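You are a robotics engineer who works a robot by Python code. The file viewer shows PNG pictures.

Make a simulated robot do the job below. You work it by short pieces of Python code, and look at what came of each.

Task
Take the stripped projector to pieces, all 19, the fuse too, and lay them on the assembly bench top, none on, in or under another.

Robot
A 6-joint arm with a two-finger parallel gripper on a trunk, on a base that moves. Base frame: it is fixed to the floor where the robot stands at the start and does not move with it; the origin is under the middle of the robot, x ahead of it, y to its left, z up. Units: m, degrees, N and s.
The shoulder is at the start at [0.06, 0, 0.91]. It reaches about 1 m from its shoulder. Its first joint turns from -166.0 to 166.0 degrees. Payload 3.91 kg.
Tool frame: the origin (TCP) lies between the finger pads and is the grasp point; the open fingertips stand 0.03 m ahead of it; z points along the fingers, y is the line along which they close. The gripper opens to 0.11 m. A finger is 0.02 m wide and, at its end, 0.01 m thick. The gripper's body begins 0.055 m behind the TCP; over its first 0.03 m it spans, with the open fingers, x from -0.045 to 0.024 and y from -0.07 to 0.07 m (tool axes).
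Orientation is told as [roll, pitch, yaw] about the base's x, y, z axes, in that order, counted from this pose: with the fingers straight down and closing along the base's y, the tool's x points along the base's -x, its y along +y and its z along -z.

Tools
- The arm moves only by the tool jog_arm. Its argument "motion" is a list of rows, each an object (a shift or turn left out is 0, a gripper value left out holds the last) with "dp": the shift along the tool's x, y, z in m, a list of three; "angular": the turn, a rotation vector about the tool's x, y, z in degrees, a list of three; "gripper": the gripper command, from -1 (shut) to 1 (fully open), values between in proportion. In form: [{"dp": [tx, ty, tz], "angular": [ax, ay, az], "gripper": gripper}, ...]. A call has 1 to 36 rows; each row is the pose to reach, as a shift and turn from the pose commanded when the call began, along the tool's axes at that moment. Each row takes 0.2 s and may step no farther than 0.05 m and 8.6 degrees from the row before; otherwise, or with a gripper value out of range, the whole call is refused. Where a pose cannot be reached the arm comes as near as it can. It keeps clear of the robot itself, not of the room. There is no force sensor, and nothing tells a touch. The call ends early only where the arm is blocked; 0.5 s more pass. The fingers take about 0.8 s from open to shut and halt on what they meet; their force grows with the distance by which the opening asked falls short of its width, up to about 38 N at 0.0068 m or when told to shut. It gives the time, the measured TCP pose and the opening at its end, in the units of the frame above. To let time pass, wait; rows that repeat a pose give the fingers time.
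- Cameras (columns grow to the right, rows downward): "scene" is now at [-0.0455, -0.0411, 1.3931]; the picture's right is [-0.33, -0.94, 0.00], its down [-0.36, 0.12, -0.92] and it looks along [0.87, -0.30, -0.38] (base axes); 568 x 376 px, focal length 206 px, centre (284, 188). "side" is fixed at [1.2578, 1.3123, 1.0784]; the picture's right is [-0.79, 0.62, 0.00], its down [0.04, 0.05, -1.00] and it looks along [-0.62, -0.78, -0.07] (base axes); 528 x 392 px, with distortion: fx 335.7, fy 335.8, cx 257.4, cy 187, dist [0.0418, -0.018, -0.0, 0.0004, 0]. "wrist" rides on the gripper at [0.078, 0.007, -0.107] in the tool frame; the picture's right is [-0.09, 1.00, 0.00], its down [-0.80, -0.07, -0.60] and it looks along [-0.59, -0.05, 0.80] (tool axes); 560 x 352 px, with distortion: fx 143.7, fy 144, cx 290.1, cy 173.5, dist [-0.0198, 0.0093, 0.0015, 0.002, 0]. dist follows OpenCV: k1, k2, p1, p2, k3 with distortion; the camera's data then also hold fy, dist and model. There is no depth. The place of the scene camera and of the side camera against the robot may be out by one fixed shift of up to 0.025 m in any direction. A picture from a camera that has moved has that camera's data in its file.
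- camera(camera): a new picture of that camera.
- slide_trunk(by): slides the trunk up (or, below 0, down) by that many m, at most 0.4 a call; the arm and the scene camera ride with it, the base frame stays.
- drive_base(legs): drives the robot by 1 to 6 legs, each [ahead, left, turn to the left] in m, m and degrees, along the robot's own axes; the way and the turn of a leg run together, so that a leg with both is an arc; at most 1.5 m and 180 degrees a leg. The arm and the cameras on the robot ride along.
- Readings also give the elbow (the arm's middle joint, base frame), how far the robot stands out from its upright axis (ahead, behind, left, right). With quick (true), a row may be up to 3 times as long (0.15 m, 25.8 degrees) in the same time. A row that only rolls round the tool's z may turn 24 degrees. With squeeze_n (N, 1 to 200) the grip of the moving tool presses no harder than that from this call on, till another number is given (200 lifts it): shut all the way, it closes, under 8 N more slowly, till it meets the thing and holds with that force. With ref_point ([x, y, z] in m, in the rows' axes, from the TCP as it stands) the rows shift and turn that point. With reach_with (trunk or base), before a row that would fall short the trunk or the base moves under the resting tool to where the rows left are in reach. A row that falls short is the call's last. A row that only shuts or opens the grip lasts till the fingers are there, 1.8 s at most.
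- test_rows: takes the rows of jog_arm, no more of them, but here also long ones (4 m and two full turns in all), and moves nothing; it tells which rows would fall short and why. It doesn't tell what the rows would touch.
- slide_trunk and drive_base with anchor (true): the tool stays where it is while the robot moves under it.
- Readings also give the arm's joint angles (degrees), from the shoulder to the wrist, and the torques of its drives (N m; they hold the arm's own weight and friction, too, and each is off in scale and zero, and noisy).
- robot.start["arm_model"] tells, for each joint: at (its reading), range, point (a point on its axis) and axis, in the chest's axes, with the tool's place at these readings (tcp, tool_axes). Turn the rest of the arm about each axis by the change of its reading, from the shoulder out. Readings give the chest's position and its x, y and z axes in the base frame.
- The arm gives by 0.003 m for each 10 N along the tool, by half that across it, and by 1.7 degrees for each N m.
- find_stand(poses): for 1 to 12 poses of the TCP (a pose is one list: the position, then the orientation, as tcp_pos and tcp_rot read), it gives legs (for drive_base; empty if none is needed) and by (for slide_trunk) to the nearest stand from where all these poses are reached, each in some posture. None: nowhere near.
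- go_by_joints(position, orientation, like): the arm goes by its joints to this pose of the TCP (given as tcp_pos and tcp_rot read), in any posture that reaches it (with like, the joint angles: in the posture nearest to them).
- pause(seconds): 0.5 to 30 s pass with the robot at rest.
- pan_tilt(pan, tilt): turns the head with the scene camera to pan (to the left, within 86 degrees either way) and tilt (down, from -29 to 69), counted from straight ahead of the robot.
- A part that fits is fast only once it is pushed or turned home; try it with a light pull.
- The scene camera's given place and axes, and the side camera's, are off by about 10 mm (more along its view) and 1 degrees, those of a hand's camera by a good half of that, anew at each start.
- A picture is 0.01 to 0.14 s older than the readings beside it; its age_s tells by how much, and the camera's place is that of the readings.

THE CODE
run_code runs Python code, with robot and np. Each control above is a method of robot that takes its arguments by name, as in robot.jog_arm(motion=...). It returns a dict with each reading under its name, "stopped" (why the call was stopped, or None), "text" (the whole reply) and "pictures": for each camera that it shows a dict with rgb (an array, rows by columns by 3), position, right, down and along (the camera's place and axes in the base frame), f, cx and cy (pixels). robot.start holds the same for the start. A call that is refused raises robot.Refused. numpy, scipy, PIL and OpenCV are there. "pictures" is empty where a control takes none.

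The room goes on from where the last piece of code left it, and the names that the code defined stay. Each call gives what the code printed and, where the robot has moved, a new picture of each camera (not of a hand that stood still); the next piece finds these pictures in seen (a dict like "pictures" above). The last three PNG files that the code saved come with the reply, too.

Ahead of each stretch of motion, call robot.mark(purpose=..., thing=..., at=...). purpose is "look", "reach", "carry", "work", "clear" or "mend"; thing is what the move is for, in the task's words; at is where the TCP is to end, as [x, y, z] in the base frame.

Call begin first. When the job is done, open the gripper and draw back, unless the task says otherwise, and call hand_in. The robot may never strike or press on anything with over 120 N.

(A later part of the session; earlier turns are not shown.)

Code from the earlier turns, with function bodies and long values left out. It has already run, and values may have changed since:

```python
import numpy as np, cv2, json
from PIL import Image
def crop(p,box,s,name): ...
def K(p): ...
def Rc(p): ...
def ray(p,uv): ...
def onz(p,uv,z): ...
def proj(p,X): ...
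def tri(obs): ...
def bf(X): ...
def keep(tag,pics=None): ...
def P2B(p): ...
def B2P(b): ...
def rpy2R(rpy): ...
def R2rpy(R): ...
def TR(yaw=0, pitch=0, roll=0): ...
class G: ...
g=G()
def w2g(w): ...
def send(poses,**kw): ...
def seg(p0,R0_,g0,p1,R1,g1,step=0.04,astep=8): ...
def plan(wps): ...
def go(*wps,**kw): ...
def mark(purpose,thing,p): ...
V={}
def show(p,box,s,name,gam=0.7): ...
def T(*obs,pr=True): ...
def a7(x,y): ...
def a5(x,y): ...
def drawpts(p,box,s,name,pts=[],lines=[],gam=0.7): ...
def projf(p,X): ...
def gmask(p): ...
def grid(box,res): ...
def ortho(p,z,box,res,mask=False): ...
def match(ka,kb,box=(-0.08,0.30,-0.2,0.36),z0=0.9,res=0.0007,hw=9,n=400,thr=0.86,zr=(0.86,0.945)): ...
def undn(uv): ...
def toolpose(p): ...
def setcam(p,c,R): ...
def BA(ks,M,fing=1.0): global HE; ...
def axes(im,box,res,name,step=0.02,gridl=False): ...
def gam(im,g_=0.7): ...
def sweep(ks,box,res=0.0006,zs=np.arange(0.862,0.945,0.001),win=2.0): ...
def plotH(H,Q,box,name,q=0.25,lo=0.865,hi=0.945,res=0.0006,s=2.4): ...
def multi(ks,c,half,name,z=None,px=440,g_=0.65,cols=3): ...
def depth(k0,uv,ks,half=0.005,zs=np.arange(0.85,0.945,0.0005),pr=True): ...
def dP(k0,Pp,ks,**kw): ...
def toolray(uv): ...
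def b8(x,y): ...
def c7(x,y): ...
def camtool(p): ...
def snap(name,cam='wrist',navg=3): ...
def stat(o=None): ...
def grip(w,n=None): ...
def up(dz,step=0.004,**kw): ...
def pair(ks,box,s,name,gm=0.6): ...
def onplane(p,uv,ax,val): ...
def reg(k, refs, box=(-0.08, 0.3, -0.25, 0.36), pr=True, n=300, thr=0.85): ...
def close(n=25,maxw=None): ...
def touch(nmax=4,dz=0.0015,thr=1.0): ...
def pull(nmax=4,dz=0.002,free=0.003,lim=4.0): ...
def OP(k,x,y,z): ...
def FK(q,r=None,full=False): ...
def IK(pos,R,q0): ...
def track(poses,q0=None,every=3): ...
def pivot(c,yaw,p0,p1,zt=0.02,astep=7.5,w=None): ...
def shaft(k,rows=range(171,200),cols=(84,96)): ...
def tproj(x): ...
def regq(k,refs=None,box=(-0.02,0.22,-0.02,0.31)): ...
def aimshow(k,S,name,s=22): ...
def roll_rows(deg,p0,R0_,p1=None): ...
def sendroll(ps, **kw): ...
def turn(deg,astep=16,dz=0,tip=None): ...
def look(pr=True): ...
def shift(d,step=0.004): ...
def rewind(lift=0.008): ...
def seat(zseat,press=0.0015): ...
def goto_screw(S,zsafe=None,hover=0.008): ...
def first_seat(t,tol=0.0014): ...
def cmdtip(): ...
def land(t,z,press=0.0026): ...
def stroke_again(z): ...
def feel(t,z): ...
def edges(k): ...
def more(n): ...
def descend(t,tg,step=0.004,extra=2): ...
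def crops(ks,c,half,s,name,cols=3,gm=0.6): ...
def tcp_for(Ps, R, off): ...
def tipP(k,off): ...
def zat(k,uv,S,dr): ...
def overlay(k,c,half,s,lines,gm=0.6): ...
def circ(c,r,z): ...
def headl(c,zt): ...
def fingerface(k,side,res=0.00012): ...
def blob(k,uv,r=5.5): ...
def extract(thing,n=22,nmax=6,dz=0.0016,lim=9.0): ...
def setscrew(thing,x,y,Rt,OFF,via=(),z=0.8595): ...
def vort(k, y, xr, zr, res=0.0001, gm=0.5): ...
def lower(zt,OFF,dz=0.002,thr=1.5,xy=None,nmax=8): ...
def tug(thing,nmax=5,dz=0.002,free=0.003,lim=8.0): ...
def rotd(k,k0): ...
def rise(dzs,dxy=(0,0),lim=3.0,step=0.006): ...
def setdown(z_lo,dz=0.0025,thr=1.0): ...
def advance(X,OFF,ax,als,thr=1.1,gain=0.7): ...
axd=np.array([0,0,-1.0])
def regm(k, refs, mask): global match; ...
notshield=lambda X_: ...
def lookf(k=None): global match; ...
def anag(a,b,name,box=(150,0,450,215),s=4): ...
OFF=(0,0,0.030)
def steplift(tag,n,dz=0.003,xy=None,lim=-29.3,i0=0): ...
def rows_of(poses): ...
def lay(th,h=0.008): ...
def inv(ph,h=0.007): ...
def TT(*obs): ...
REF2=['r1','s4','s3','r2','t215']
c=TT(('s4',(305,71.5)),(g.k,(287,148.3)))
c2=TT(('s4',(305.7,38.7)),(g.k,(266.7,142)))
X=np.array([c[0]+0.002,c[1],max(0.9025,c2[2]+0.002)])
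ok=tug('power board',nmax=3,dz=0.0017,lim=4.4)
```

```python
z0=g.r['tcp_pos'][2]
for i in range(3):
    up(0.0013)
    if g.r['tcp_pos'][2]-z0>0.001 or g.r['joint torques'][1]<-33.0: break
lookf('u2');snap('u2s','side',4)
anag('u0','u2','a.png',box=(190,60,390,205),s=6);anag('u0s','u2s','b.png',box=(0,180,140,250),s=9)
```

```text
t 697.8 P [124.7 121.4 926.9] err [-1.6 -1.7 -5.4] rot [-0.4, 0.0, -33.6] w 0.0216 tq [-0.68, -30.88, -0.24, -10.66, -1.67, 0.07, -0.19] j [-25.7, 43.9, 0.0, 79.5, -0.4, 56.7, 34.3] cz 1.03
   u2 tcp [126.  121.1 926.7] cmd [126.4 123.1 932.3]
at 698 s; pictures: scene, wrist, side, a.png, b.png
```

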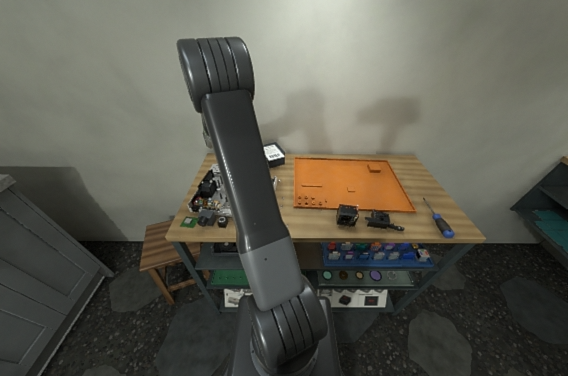

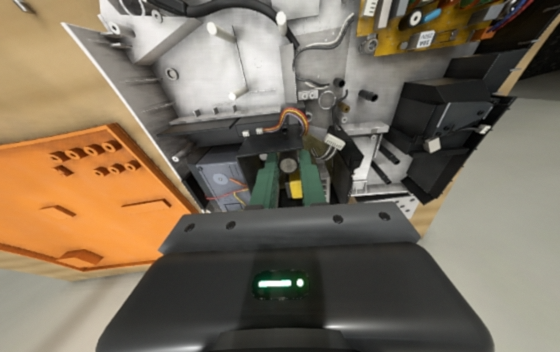

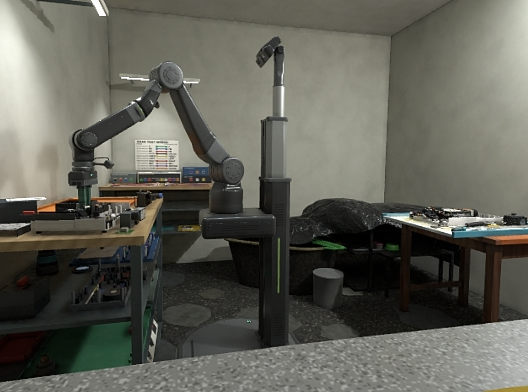

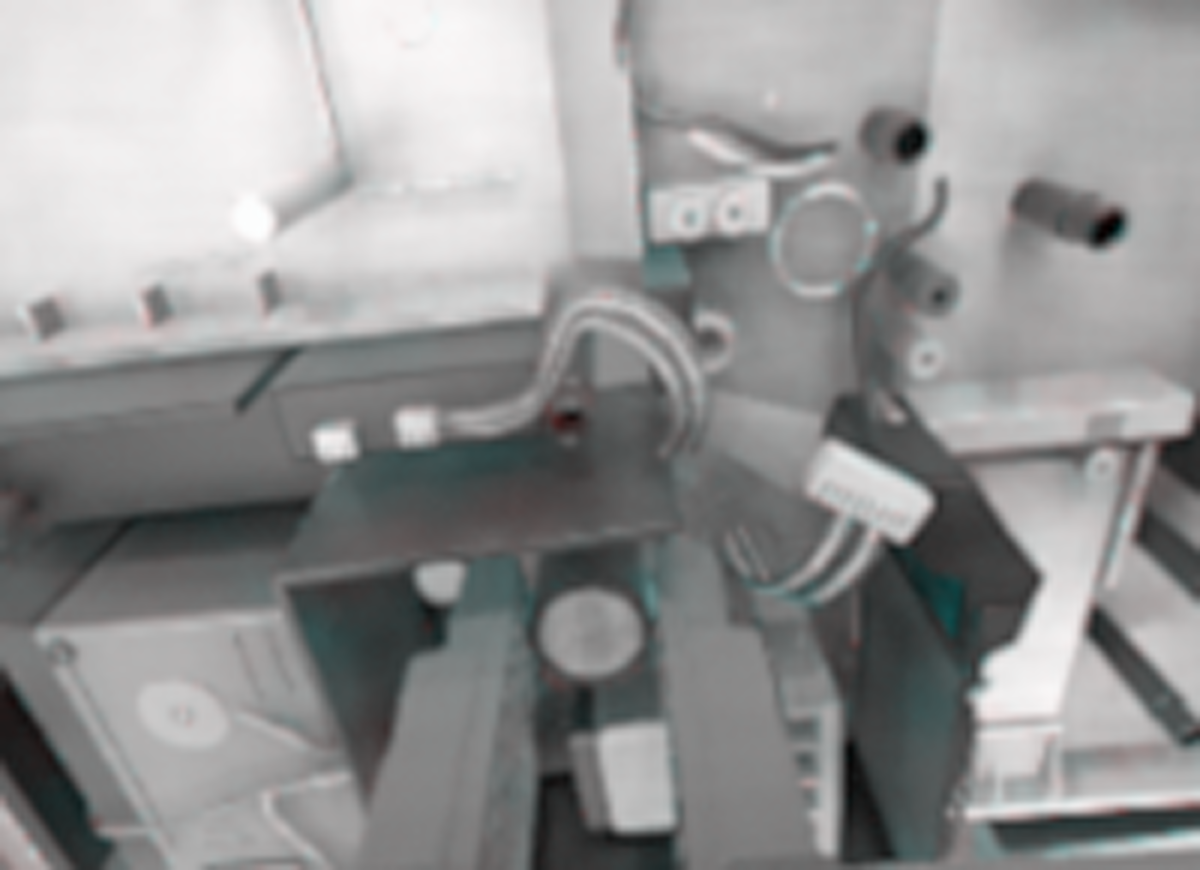

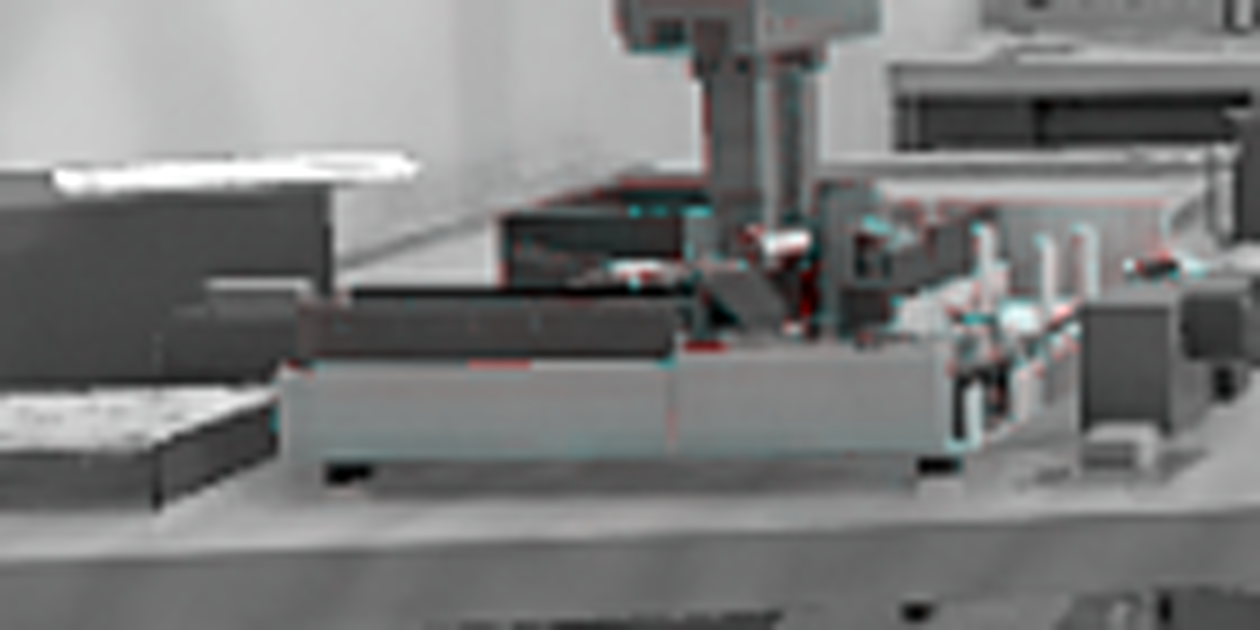

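```python
mark('clear','power board',(0.126,0.123,0.985))
go({'p':B2P(g.pos)+[0,0,-0.0052],'step':0.002})
grip(0.029,200)
go({'p':B2P(g.pos)+[0,0,0.03],'step':0.015},{'p':(0.135,0.135,0.990)})
lookf('u3');snap('u3',navg=6);reg('u3',REF2,box=(-0.02,0.22,-0.02,0.31),n=150,pr=False)
Image.fromarray(cv2.resize(gam(V['u3']['rgb'][0:215,110:470],0.6),None,fx=4,fy=4,interpolation=cv2.INTER_CUBIC)).save('a.png')
for k in V:
    if not (k[0]=='t' and k[1:].isdigit()): print(k,(B2P(V[k]['position'])*1000).round().astype(int).tolist(),end='; ')
```

```text
t 698.5 P [124.7 121.3 927.5] err [-1.6 -1.9  0.4] rot [-0.1, 0.1, -33.5] w 0.0216 tq [-1.32, -23.88, -0.3, -8.24, -0.51, -0.32, -0.31] j [-25.6, 44.1, 0.0, 79.4, -0.1, 56.5, 34.0] cz 1.0293
t 699.6 P [123.3 122.2 926.1] err [-3.1 -0.9 -1. ] rot [-0.2, 0.1, -33.5] w 0.0288 tq [-0.58, -22.33, 0.04, -5.99, -0.59, 0.04, -0.28] j [-25.6, 44.2, 0.0, 79.4, -0.1, 56.5, 34.1] cz 1.0291
t 700.7 P [132.2 133.5 990.6] err [-2.8 -1.5  0.6] rot [-0.2, 0.1, -33.6] w 0.0288 tq [-0.91, -21.68, -0.16, -7.29, -0.66, 0.03, -0.27] j [-26.1, 40.5, 0.0, 73.7, -0.1, 66.0, 34.5] cz 1.0291
   u3 tcp [134.4 132.1 990.7] cmd [135. 135. 990.]
w1 [78, 224, 1249]; w2 [107, 217, 1128]; w2b [111, 216, 1130]; w3 [26, 247, 1101]; w4 [32, 87, 1100]; w5 [128, 67, 1101]; s1 [88, 179, 1022]; l1 [69, 220, 1071]; l2 [74, 219, 1045]; l3 [76, 220, 1054]; l4 [75, 220, 1130]; l4s [-378, 1315, 1078]; l5 [192, 198, 1027]; l5s [-378, 1315, 1078]; l6 [191, 198, 1094]; d1 [-4, 210, 1051]; d2 [-5, 210, 1033]; d3 [-6, 211, 1033]; d4 [-5, 211, 1035]; p1 [256, 155, 1121]; p2 [268, 6, 1075]; p3 [271, -143, 1019]; m1 [76, 266, 1056]; m2 [76, 266, 1058]; m3 [76, 266, 1058]; m4 [76, 266, 1063]; m4s [-378, 1315, 1078]; m5 [-133, 289, 989]; k1 [71, 265, 1057]; k2 [71, 266, 1062]; k3 [71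, 266, 1069]; k4 [72, 266, 1145]; k5 [74, 266, 1146]; n1 [76, 266, 1070]; n2 [76, 266, 1073]; n3 [75, 266, 1076]; n4 [75, 266, 1078]; v1 [146, -201, 1095]; v2 [152, -282, 1049]; v3 [155, -270, 995]; v4 [-19, -646, 1029]; v5 [-12, -645, 991]; v6 [-13, -645, 990]; v7 [-64, -654, 939]; v8 [-80, -656, 875]; v9 [-45, -647, 791]; v10 [-44, -648, 791]; v11 [-44, -648, 923]; e1 [-7, 212, 1200]; e1s [-378, 1315, 1078]; e1c [-471, -141, 1472]; e2 [43, 277, 1201]; e2s [-378, 1315, 1078]; e3 [123, 268, 1201]; e3s [-378, 1315, 1078]; e4 [119, 266, 1167]; e4s [-378, 1315, 1078]; e5 [118, 268, 1163]; e60 [54, 279, 1162]; e61 [-5, 205, 1161]; e62 [88, 126, 1163]; e63 [145, 236, 1163]; e7 [145, 237, 1173]; e7s [-378, 1315, 1078]; e8 [120, 268, 1165]; e9 [13, 152, 1165]; e10 [145, 235, 1166]; e11s [-378, 1315, 1078]; v12 [-44, -650, 803]; v13 [-45, -649, 791]; v14 [-33, -602, 1051]; s2 [88, 178, 1022]; s3 [104, 160, 1090]; s3s [-378, 1315, 1078]; s4 [141, 115, 1097]; s5 [-49, -35, 1051]; c1 [-471, -141, 1472]; s6 [14, -133, 979]; s7 [-3, -98, 1062]; ss [34, -36, 994]; st [35, -36, 1061]; f1 [150, 136, 1096]; q1 [265, 115, 1021]; g1 [33, -504, 1015]; g1s [-378, 1315, 1078]; g1c [-471, -144, 1472]; g2 [50, -506, 1010]; g3 [49, -505, 1079]; u1 [46, 130, 1032]; u2 [46, 131, 1032]; u3 [54, 142, 1096]; h1 [141, 57, 1110]; q2 [262, -27, 1072]; h2 [209, 280, 1030]; h3 [193, 271, 1083]; h4 [132, 197, 1095]; h5 [73, 133, 1095]; h6 [141, 42, 1051]; h7 [139, 44, 1057]; h8 [142, 42, 1050]; i1 [90, -106, 1009]; i2 [91, -107, 1013]; i3 [90, -106, 1079]; i4 [-50, -85, 989]; i5 [-49, -90, 1047]; j1 [141, -15, 1035]; j2 [141, -15, 1035]; j3 [140, -13, 1040]; k1s [-378, 1315, 1078]; k2s [-378, 1315, 1078]; k3s [-378, 1315, 1078]; k4s [-378, 1315, 1078]; m0 [76, 266, 1056]; m0s [-378, 1315, 1078]; m1s [-378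, 1315, 1078]; m2s [-378, 1315, 1078]; m3s [-378, 1315, 1078]; n0 [76, 266, 1066]; n5 [76, 267, 1082]; n6 [77, 267, 1085]; n7 [75, 266, 1088]; n7s [-378, 1315, 1078]; n8 [76, 266, 1092]; n9 [76, 266, 1097]; n10 [74, 267, 1101]; n11 [76, 267, 1107]; n12 [76, 266, 1112]; n13 [76, 265, 1116]; n14 [76, 268, 1121]; n15 [76, 267, 1126]; n15s [-378, 1315, 1078]; sc1 [-470, -140, 1472]; p1s [-378, 1315, 1078]; p1c [-470, -141, 1472]; p2s [-378, 1315, 1078]; p2c [-470, -142, 1472]; p4 [271, -142, 1010]; p4c [-469, -143, 1472]; p5 [272, -142, 1010]; p6 [273, -58, 1118]; p7 [273, 97, 1076]; p7c [-470, -142, 1472]; p8 [273, 118, 1044]; p9 [272, 114, 1013]; q1s [-378, 1315, 1078]; q1c [-470, -141, 1472]; q2c [-470, -142, 1472]; q3 [262, -84, 1020]; q3c [-469, -143, 1472]; q4 [257, -36, 1147]; q4c [-470, -142, 1472]; q5 [46, -144, 1109]; r1 [96, 213, 1100]; r2 [55, 265, 1090]; s0 [88, 179, 1022]; s0s [-378, 1315, 1078]; s1s [-378, 1315, 1078]; s2s [-378, 1315, 1078]; u0 [46, 130, 1032]; u0s [-378, 1315, 1078]; u1s [-378, 1315, 1078]; u2s [-378, 1315, 1078];
at 701 s; pictures: scene, wrist, side, a.png
```

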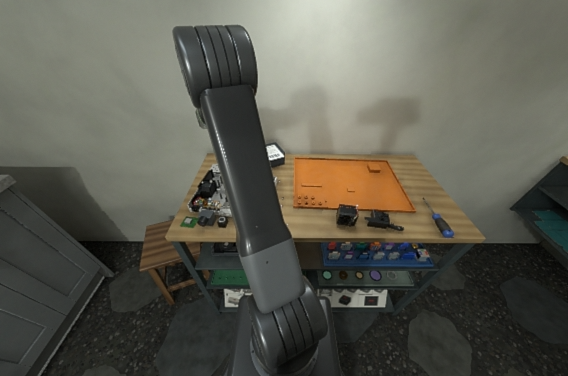

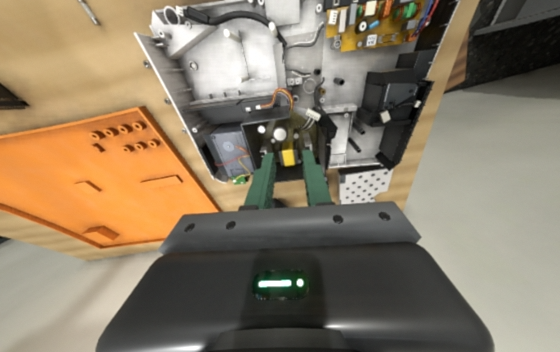

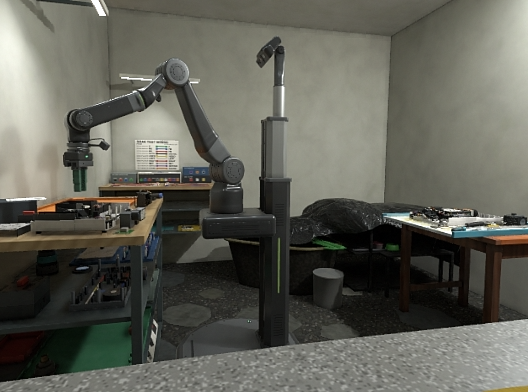

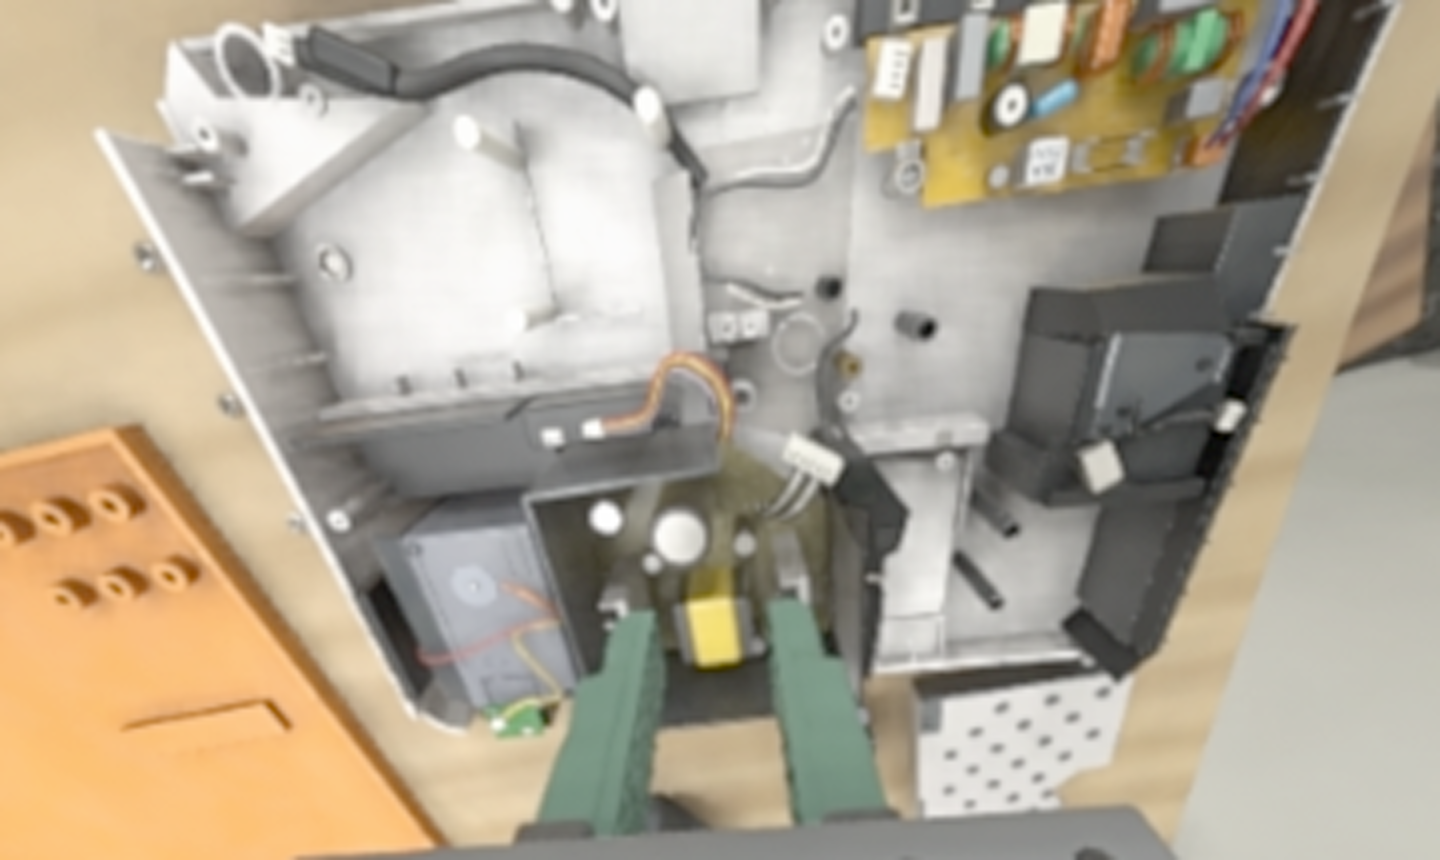

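```python
multi(['w4','w3'],(0.095,0.15,0.895),(0.125,0.165),'a.png',px=760,cols=2,g_=0.55)
multi(['w5','w2'],(0.095,0.15,0.895),(0.125,0.165),'b.png',px=760,cols=2,g_=0.55)
multi(['u3','h1'],(0.095,0.15,0.895),(0.125,0.165),'c.png',px=760,cols=2,g_=0.55)
```

```text
at 701 s; pictures: a.png, b.png, c.png
```

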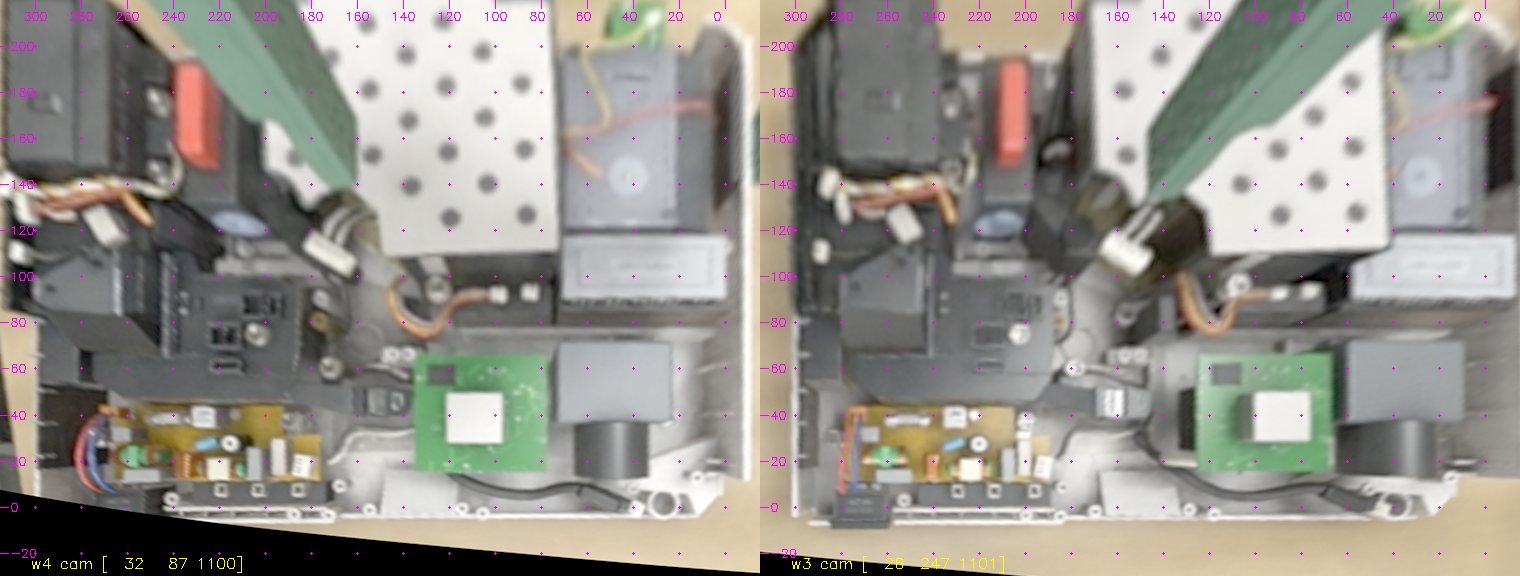

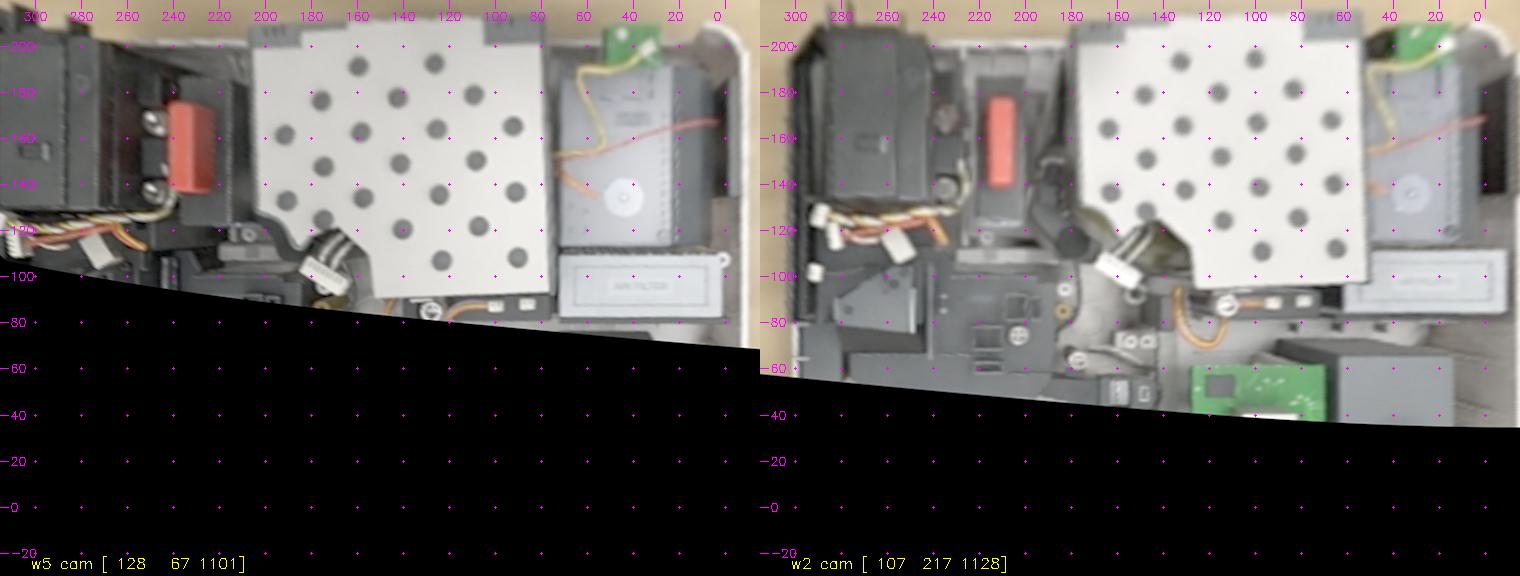

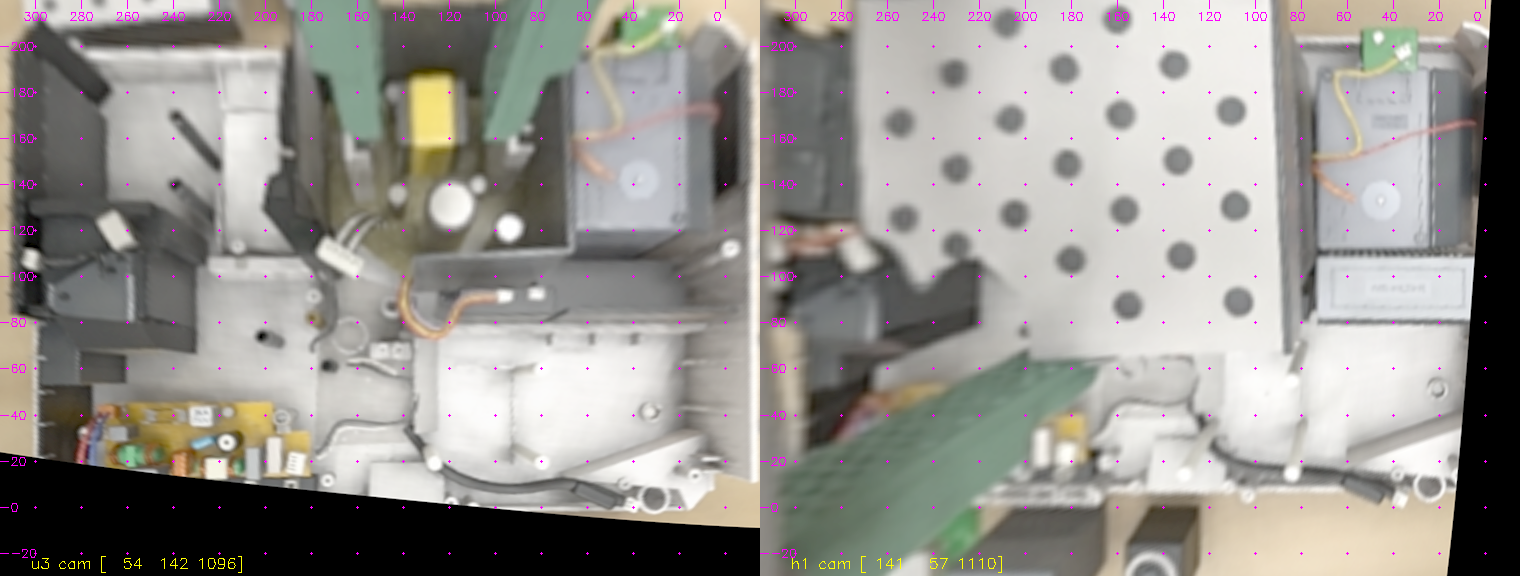

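```python
crops(['s4','t224','u0','j1','i3','q2'],(0.09,0.085,0.89),55,4,'a.png',gm=0.45)
crops(['s3','t215','s0','r1','r2','p1'],(0.135,0.18,0.90),44,5,'b.png',gm=0.42)
crops(['j1','i3','q4','q3','p7','t224'],(0.16,0.04,0.90),55,4,'c.png',gm=0.5)
```

```text
at 701 s; pictures: a.png, b.png, c.png
```

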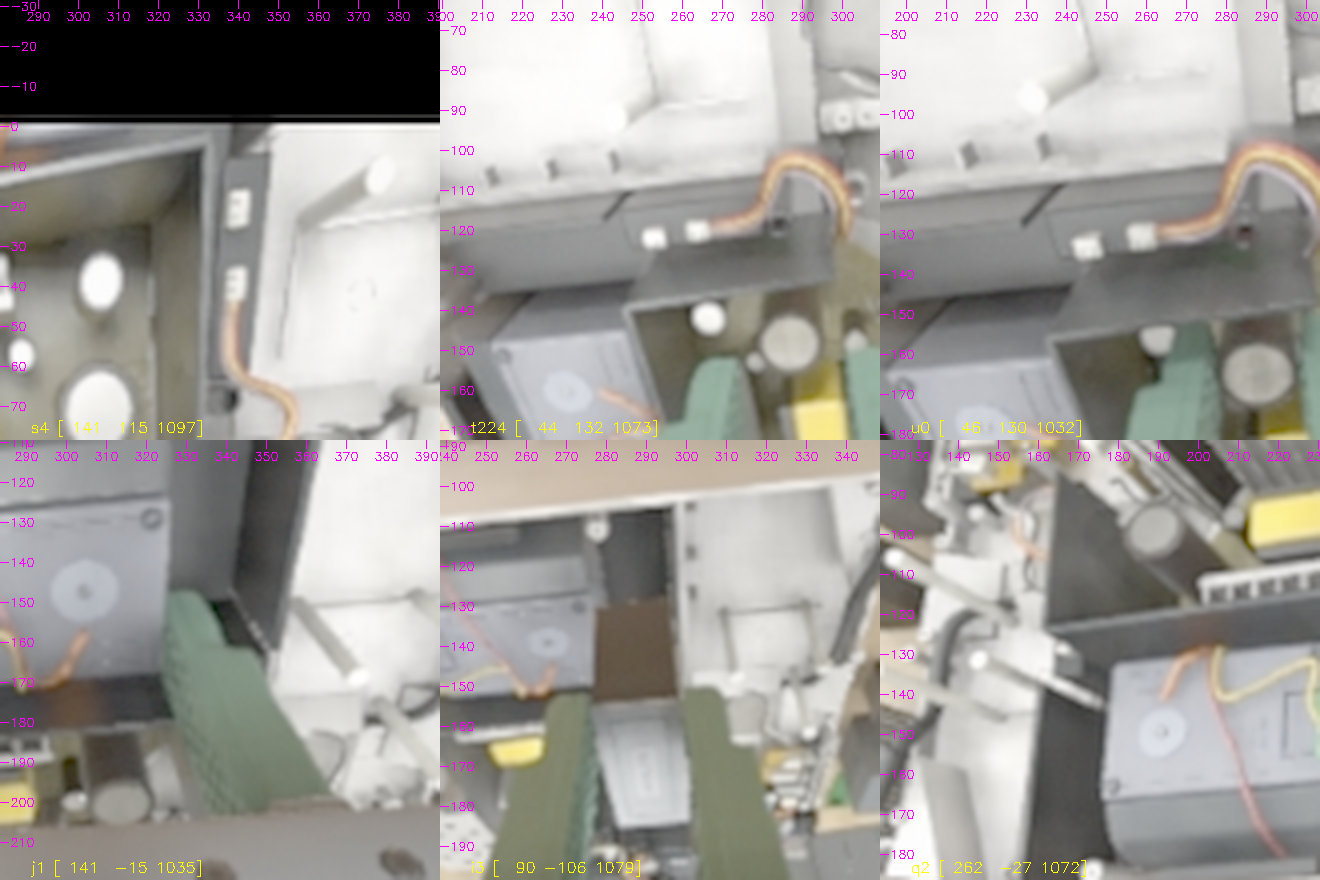

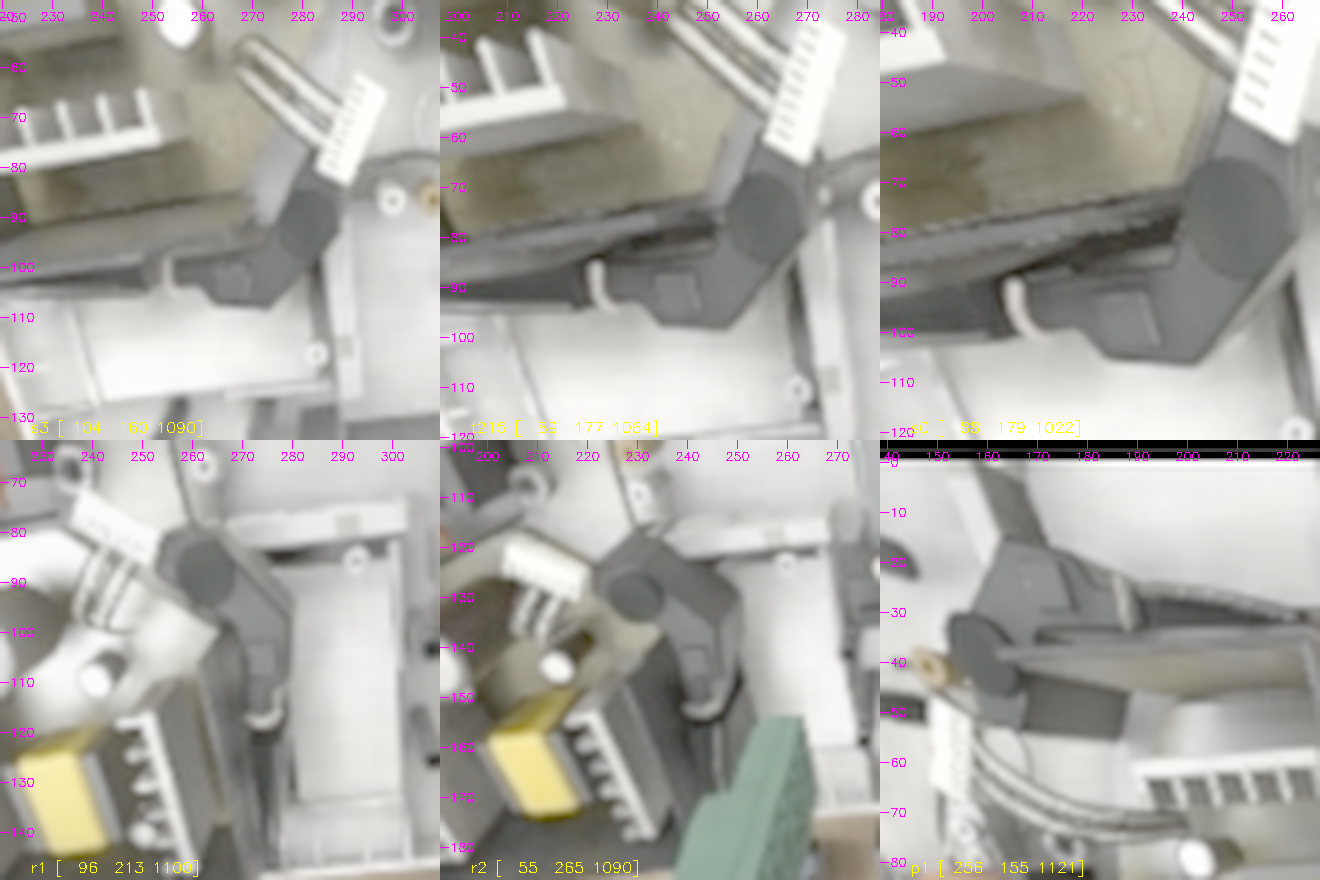

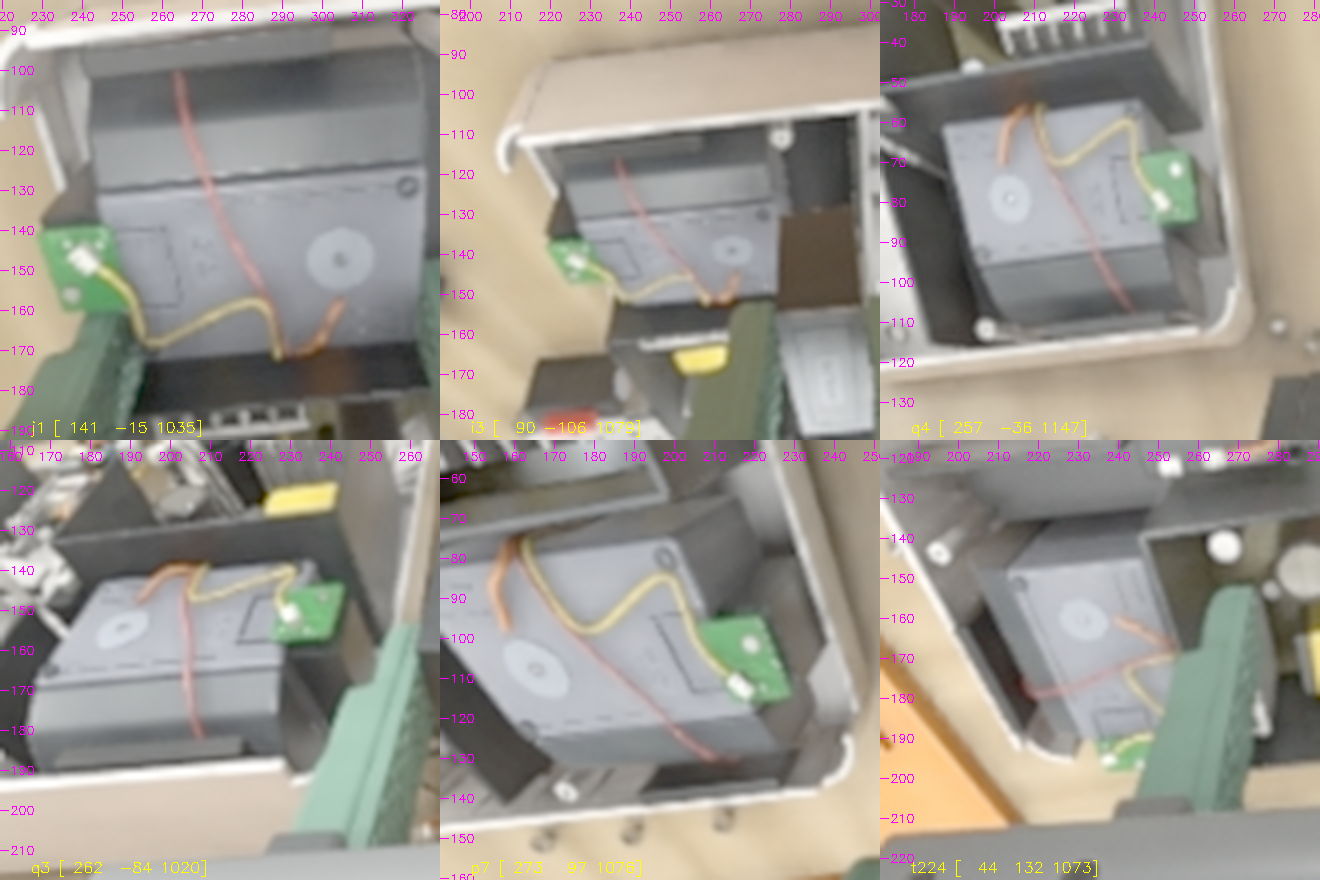

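```python
print('cap');TT(('t215',(261,73.5)),('s0',(250.5,77.5)),('r1',(262.5,87.7)),('r2',(229.5,129.5)),('s3',(283,90)))
print('poly');TT(('t215',(253.8,98)),('s0',(243,106.5)),('r1',(279.7,96)),('s3',(273.5,108.5)))
TT(('t215',(240.5,97.5)),('s0',(225,104.7)),('s3',(263,107.3)))
print('tie');TT(('t215',(227.7,85.5)),('s0',(206.5,90)),('s3',(253,99)))
print('conn on partition');TT(('s4',(340,20.5)),('t224',(253,122)));TT(('s4',(339.3,39.5)),('t224',(264,120)))
crops(['t215','s0','q2','p2','s4','t216'],(-0.045,0.225,0.875),50,4.4,'a.png',gm=0.5)
crops(['w3','w4','d1','w2','w5','l1'],(0.04,0.07,0.89),50,4.4,'b.png',gm=0.5)
```

```text
cap
[113.8 180.5 905.8] [[1.0, 1.5], [1.3, -1.7], [-0.2, 0.2], [-0.3, 0.2], [-1.3, 0.4]]
poly
[125.8 199.1 903.1] [[0.6, 0.3], [0.2, -0.1], [-0.1, 1.1], [0.4, -0.1]]
[138.7 196.3 905. ] [[0.3, -0.5], [-0.1, 0.2], [-0.2, 0.2]]
tie
[147.8 185.5 906.2] [[0.0, 0.2], [-0.1, 0.3], [0.0, -0.3]]
conn on partition
[ 90.3  85.2 905.4] [[-0.0, 0.0], [-0.0, -0.0]]
[ 89.4  98.3 905.5] [[0.0, -0.0], [0.0, 0.0]]
at 701 s; pictures: a.png, b.png
```

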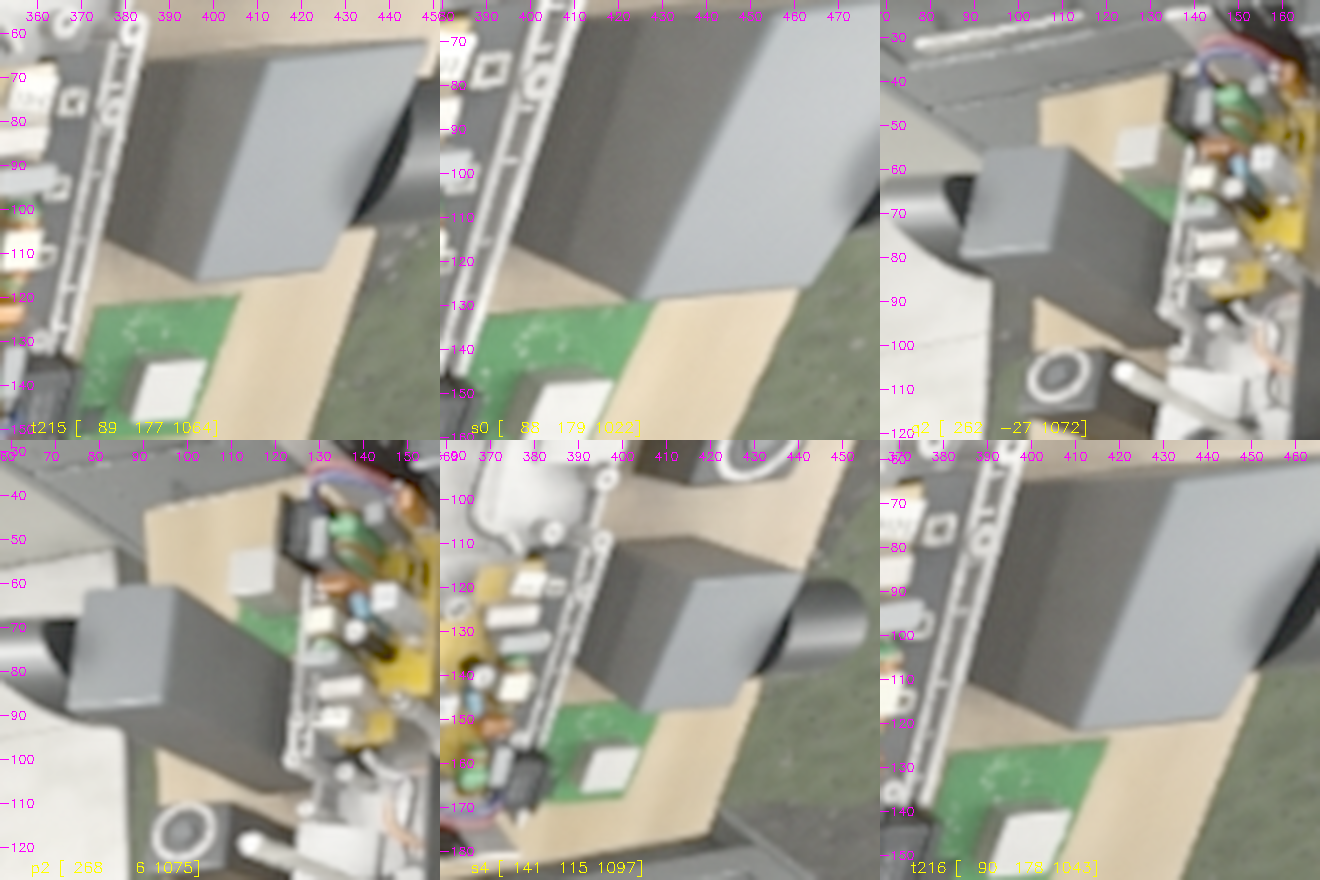

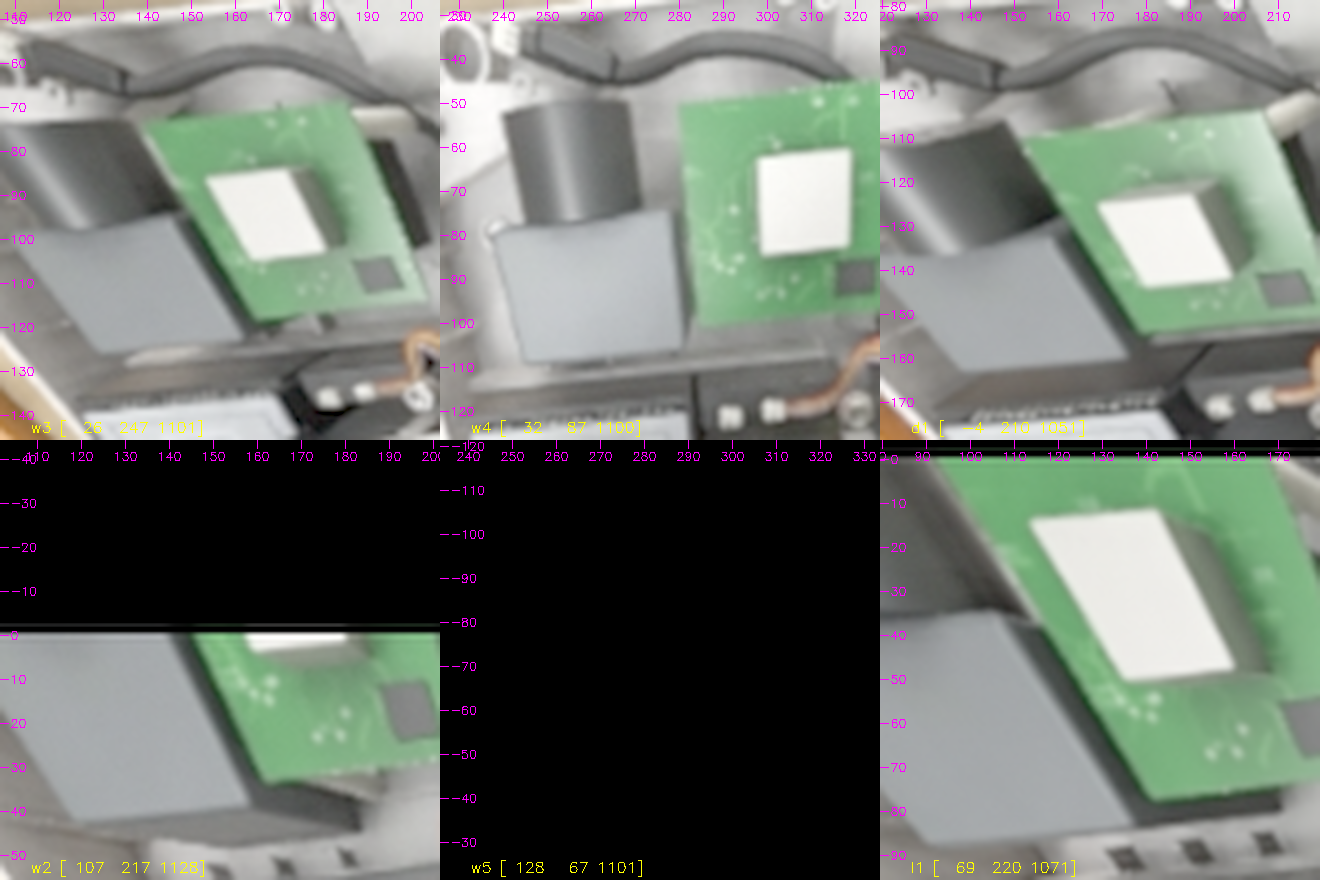

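```python
multi(['q5','v1'],(0.27,-0.32,0.858),(0.2,0.27),'a.png',px=760,cols=2,g_=0.9)
multi(['v2','sc1'],(0.27,-0.32,0.858),(0.2,0.27),'b.png',px=760,cols=2,g_=0.9)
multi(['u3','t224'],(0.27,-0.32,0.858),(0.2,0.27),'c.png',px=760,cols=2,g_=0.9)
```

```text
at 701 s; pictures: a.png, b.png, c.png
```

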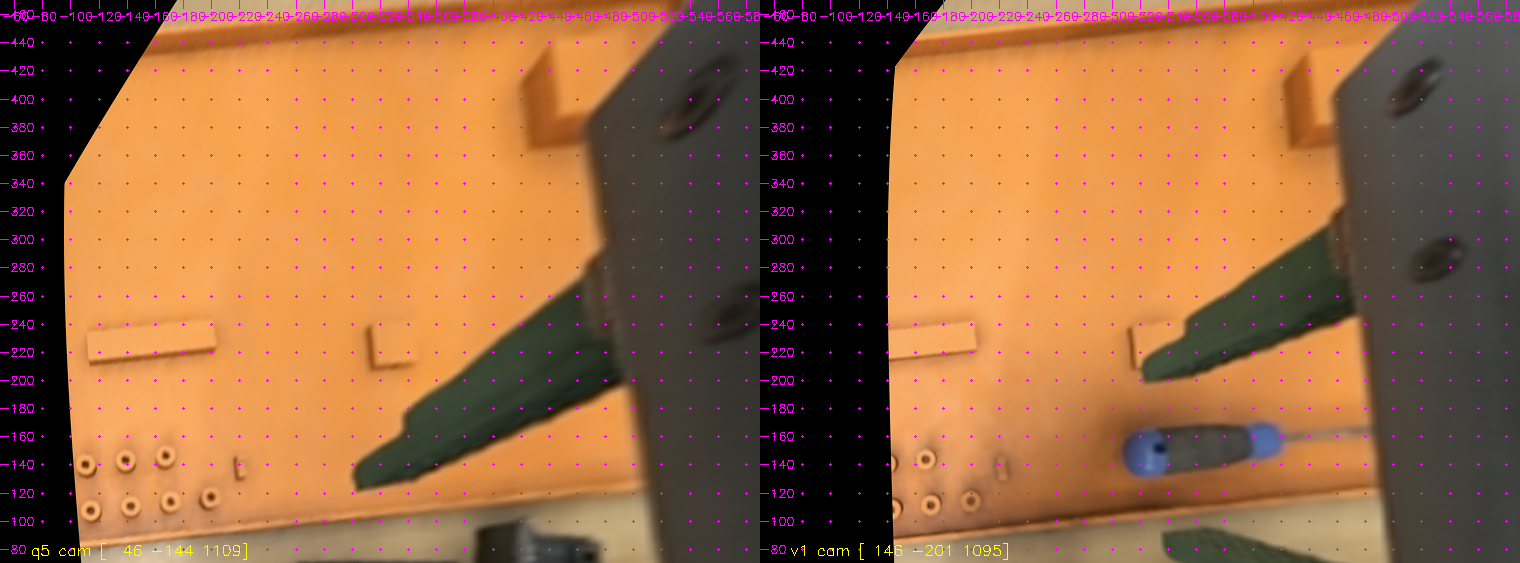

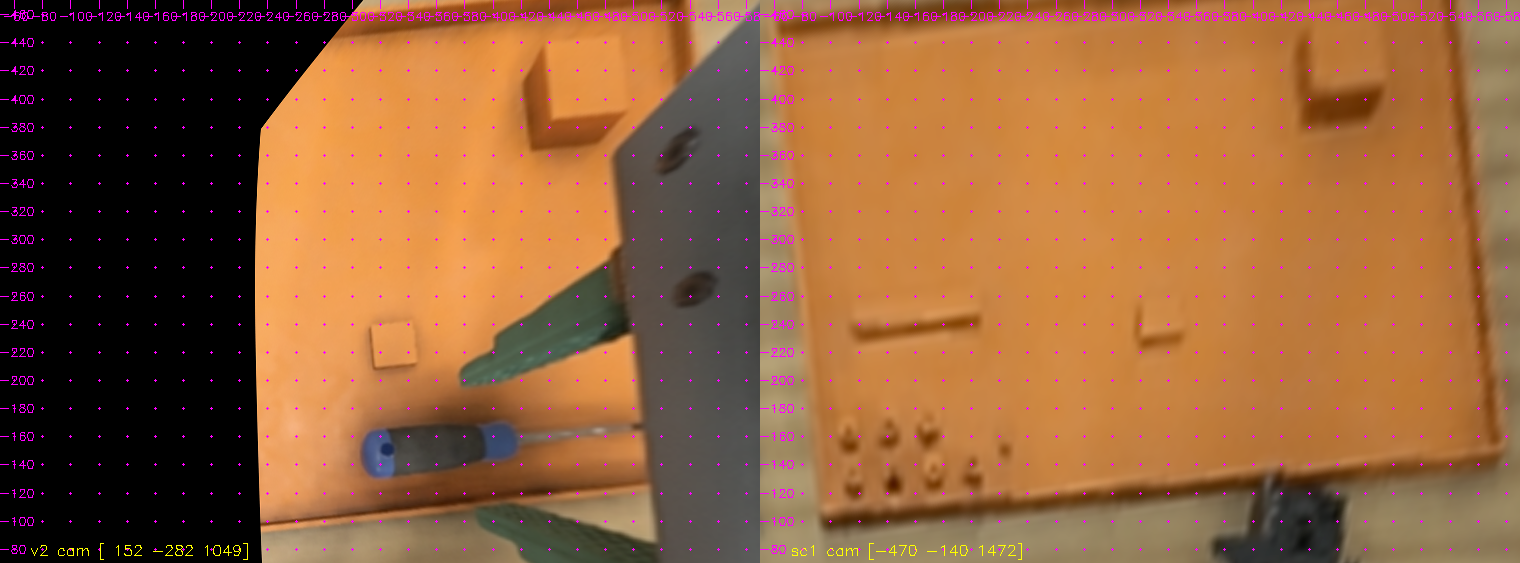

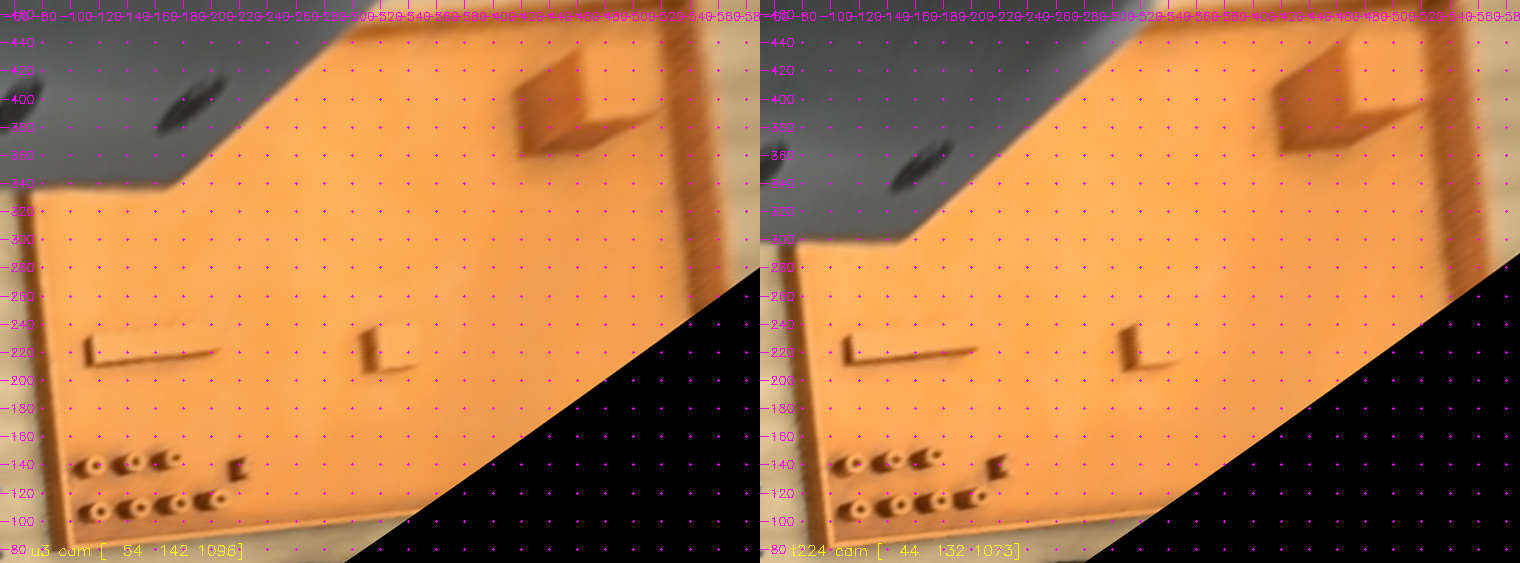

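```python
CD=B2P(g.drv[0]) if isinstance(g.drv,(tuple,list)) else g.drv
print(type(g.drv),CD)
mark('reach','screwdriver',(0.067,-0.642,0.8655))
go({'p':(0.120,-0.05,1.04),'R':TR(1,-3),'w':0.05},{'p':(0.090,-0.450,1.03),'R':TR(3,-12)},{'p':(0.080,-0.600,0.980),'R':TR(4,-20)})
snap('v15');anag('v14','v15','a.png',box=(180,30,400,215),s=5)
print(B2P(V['v14']['position']),B2P(V['v15']['position']))
multi(['v14','v15'],(0.10,-0.64,0.866),(0.11,0.05),'b.png',px=400,cols=2)
```

```text
<class 'tuple'> [ 0.0672 -0.6421  0.8655]
t 705.7 P [  77.  -602.8  975.8] err [-3.  -2.8 -4.2] rot [0.2, -20.1, -29.8] w 0.0496 tq [-0.75, -25.4, -0.07, -7.45, -0.48, -0.28, -0.23] j [55.4, 47.6, 0.0, 62.0, 18.2, 58.8, -58.8] cz 1.0295
[-0.0334 -0.6022  1.0508] [-0.0346 -0.6017  1.0479]
at 706 s; pictures: scene, wrist, side, a.png, b.png
```

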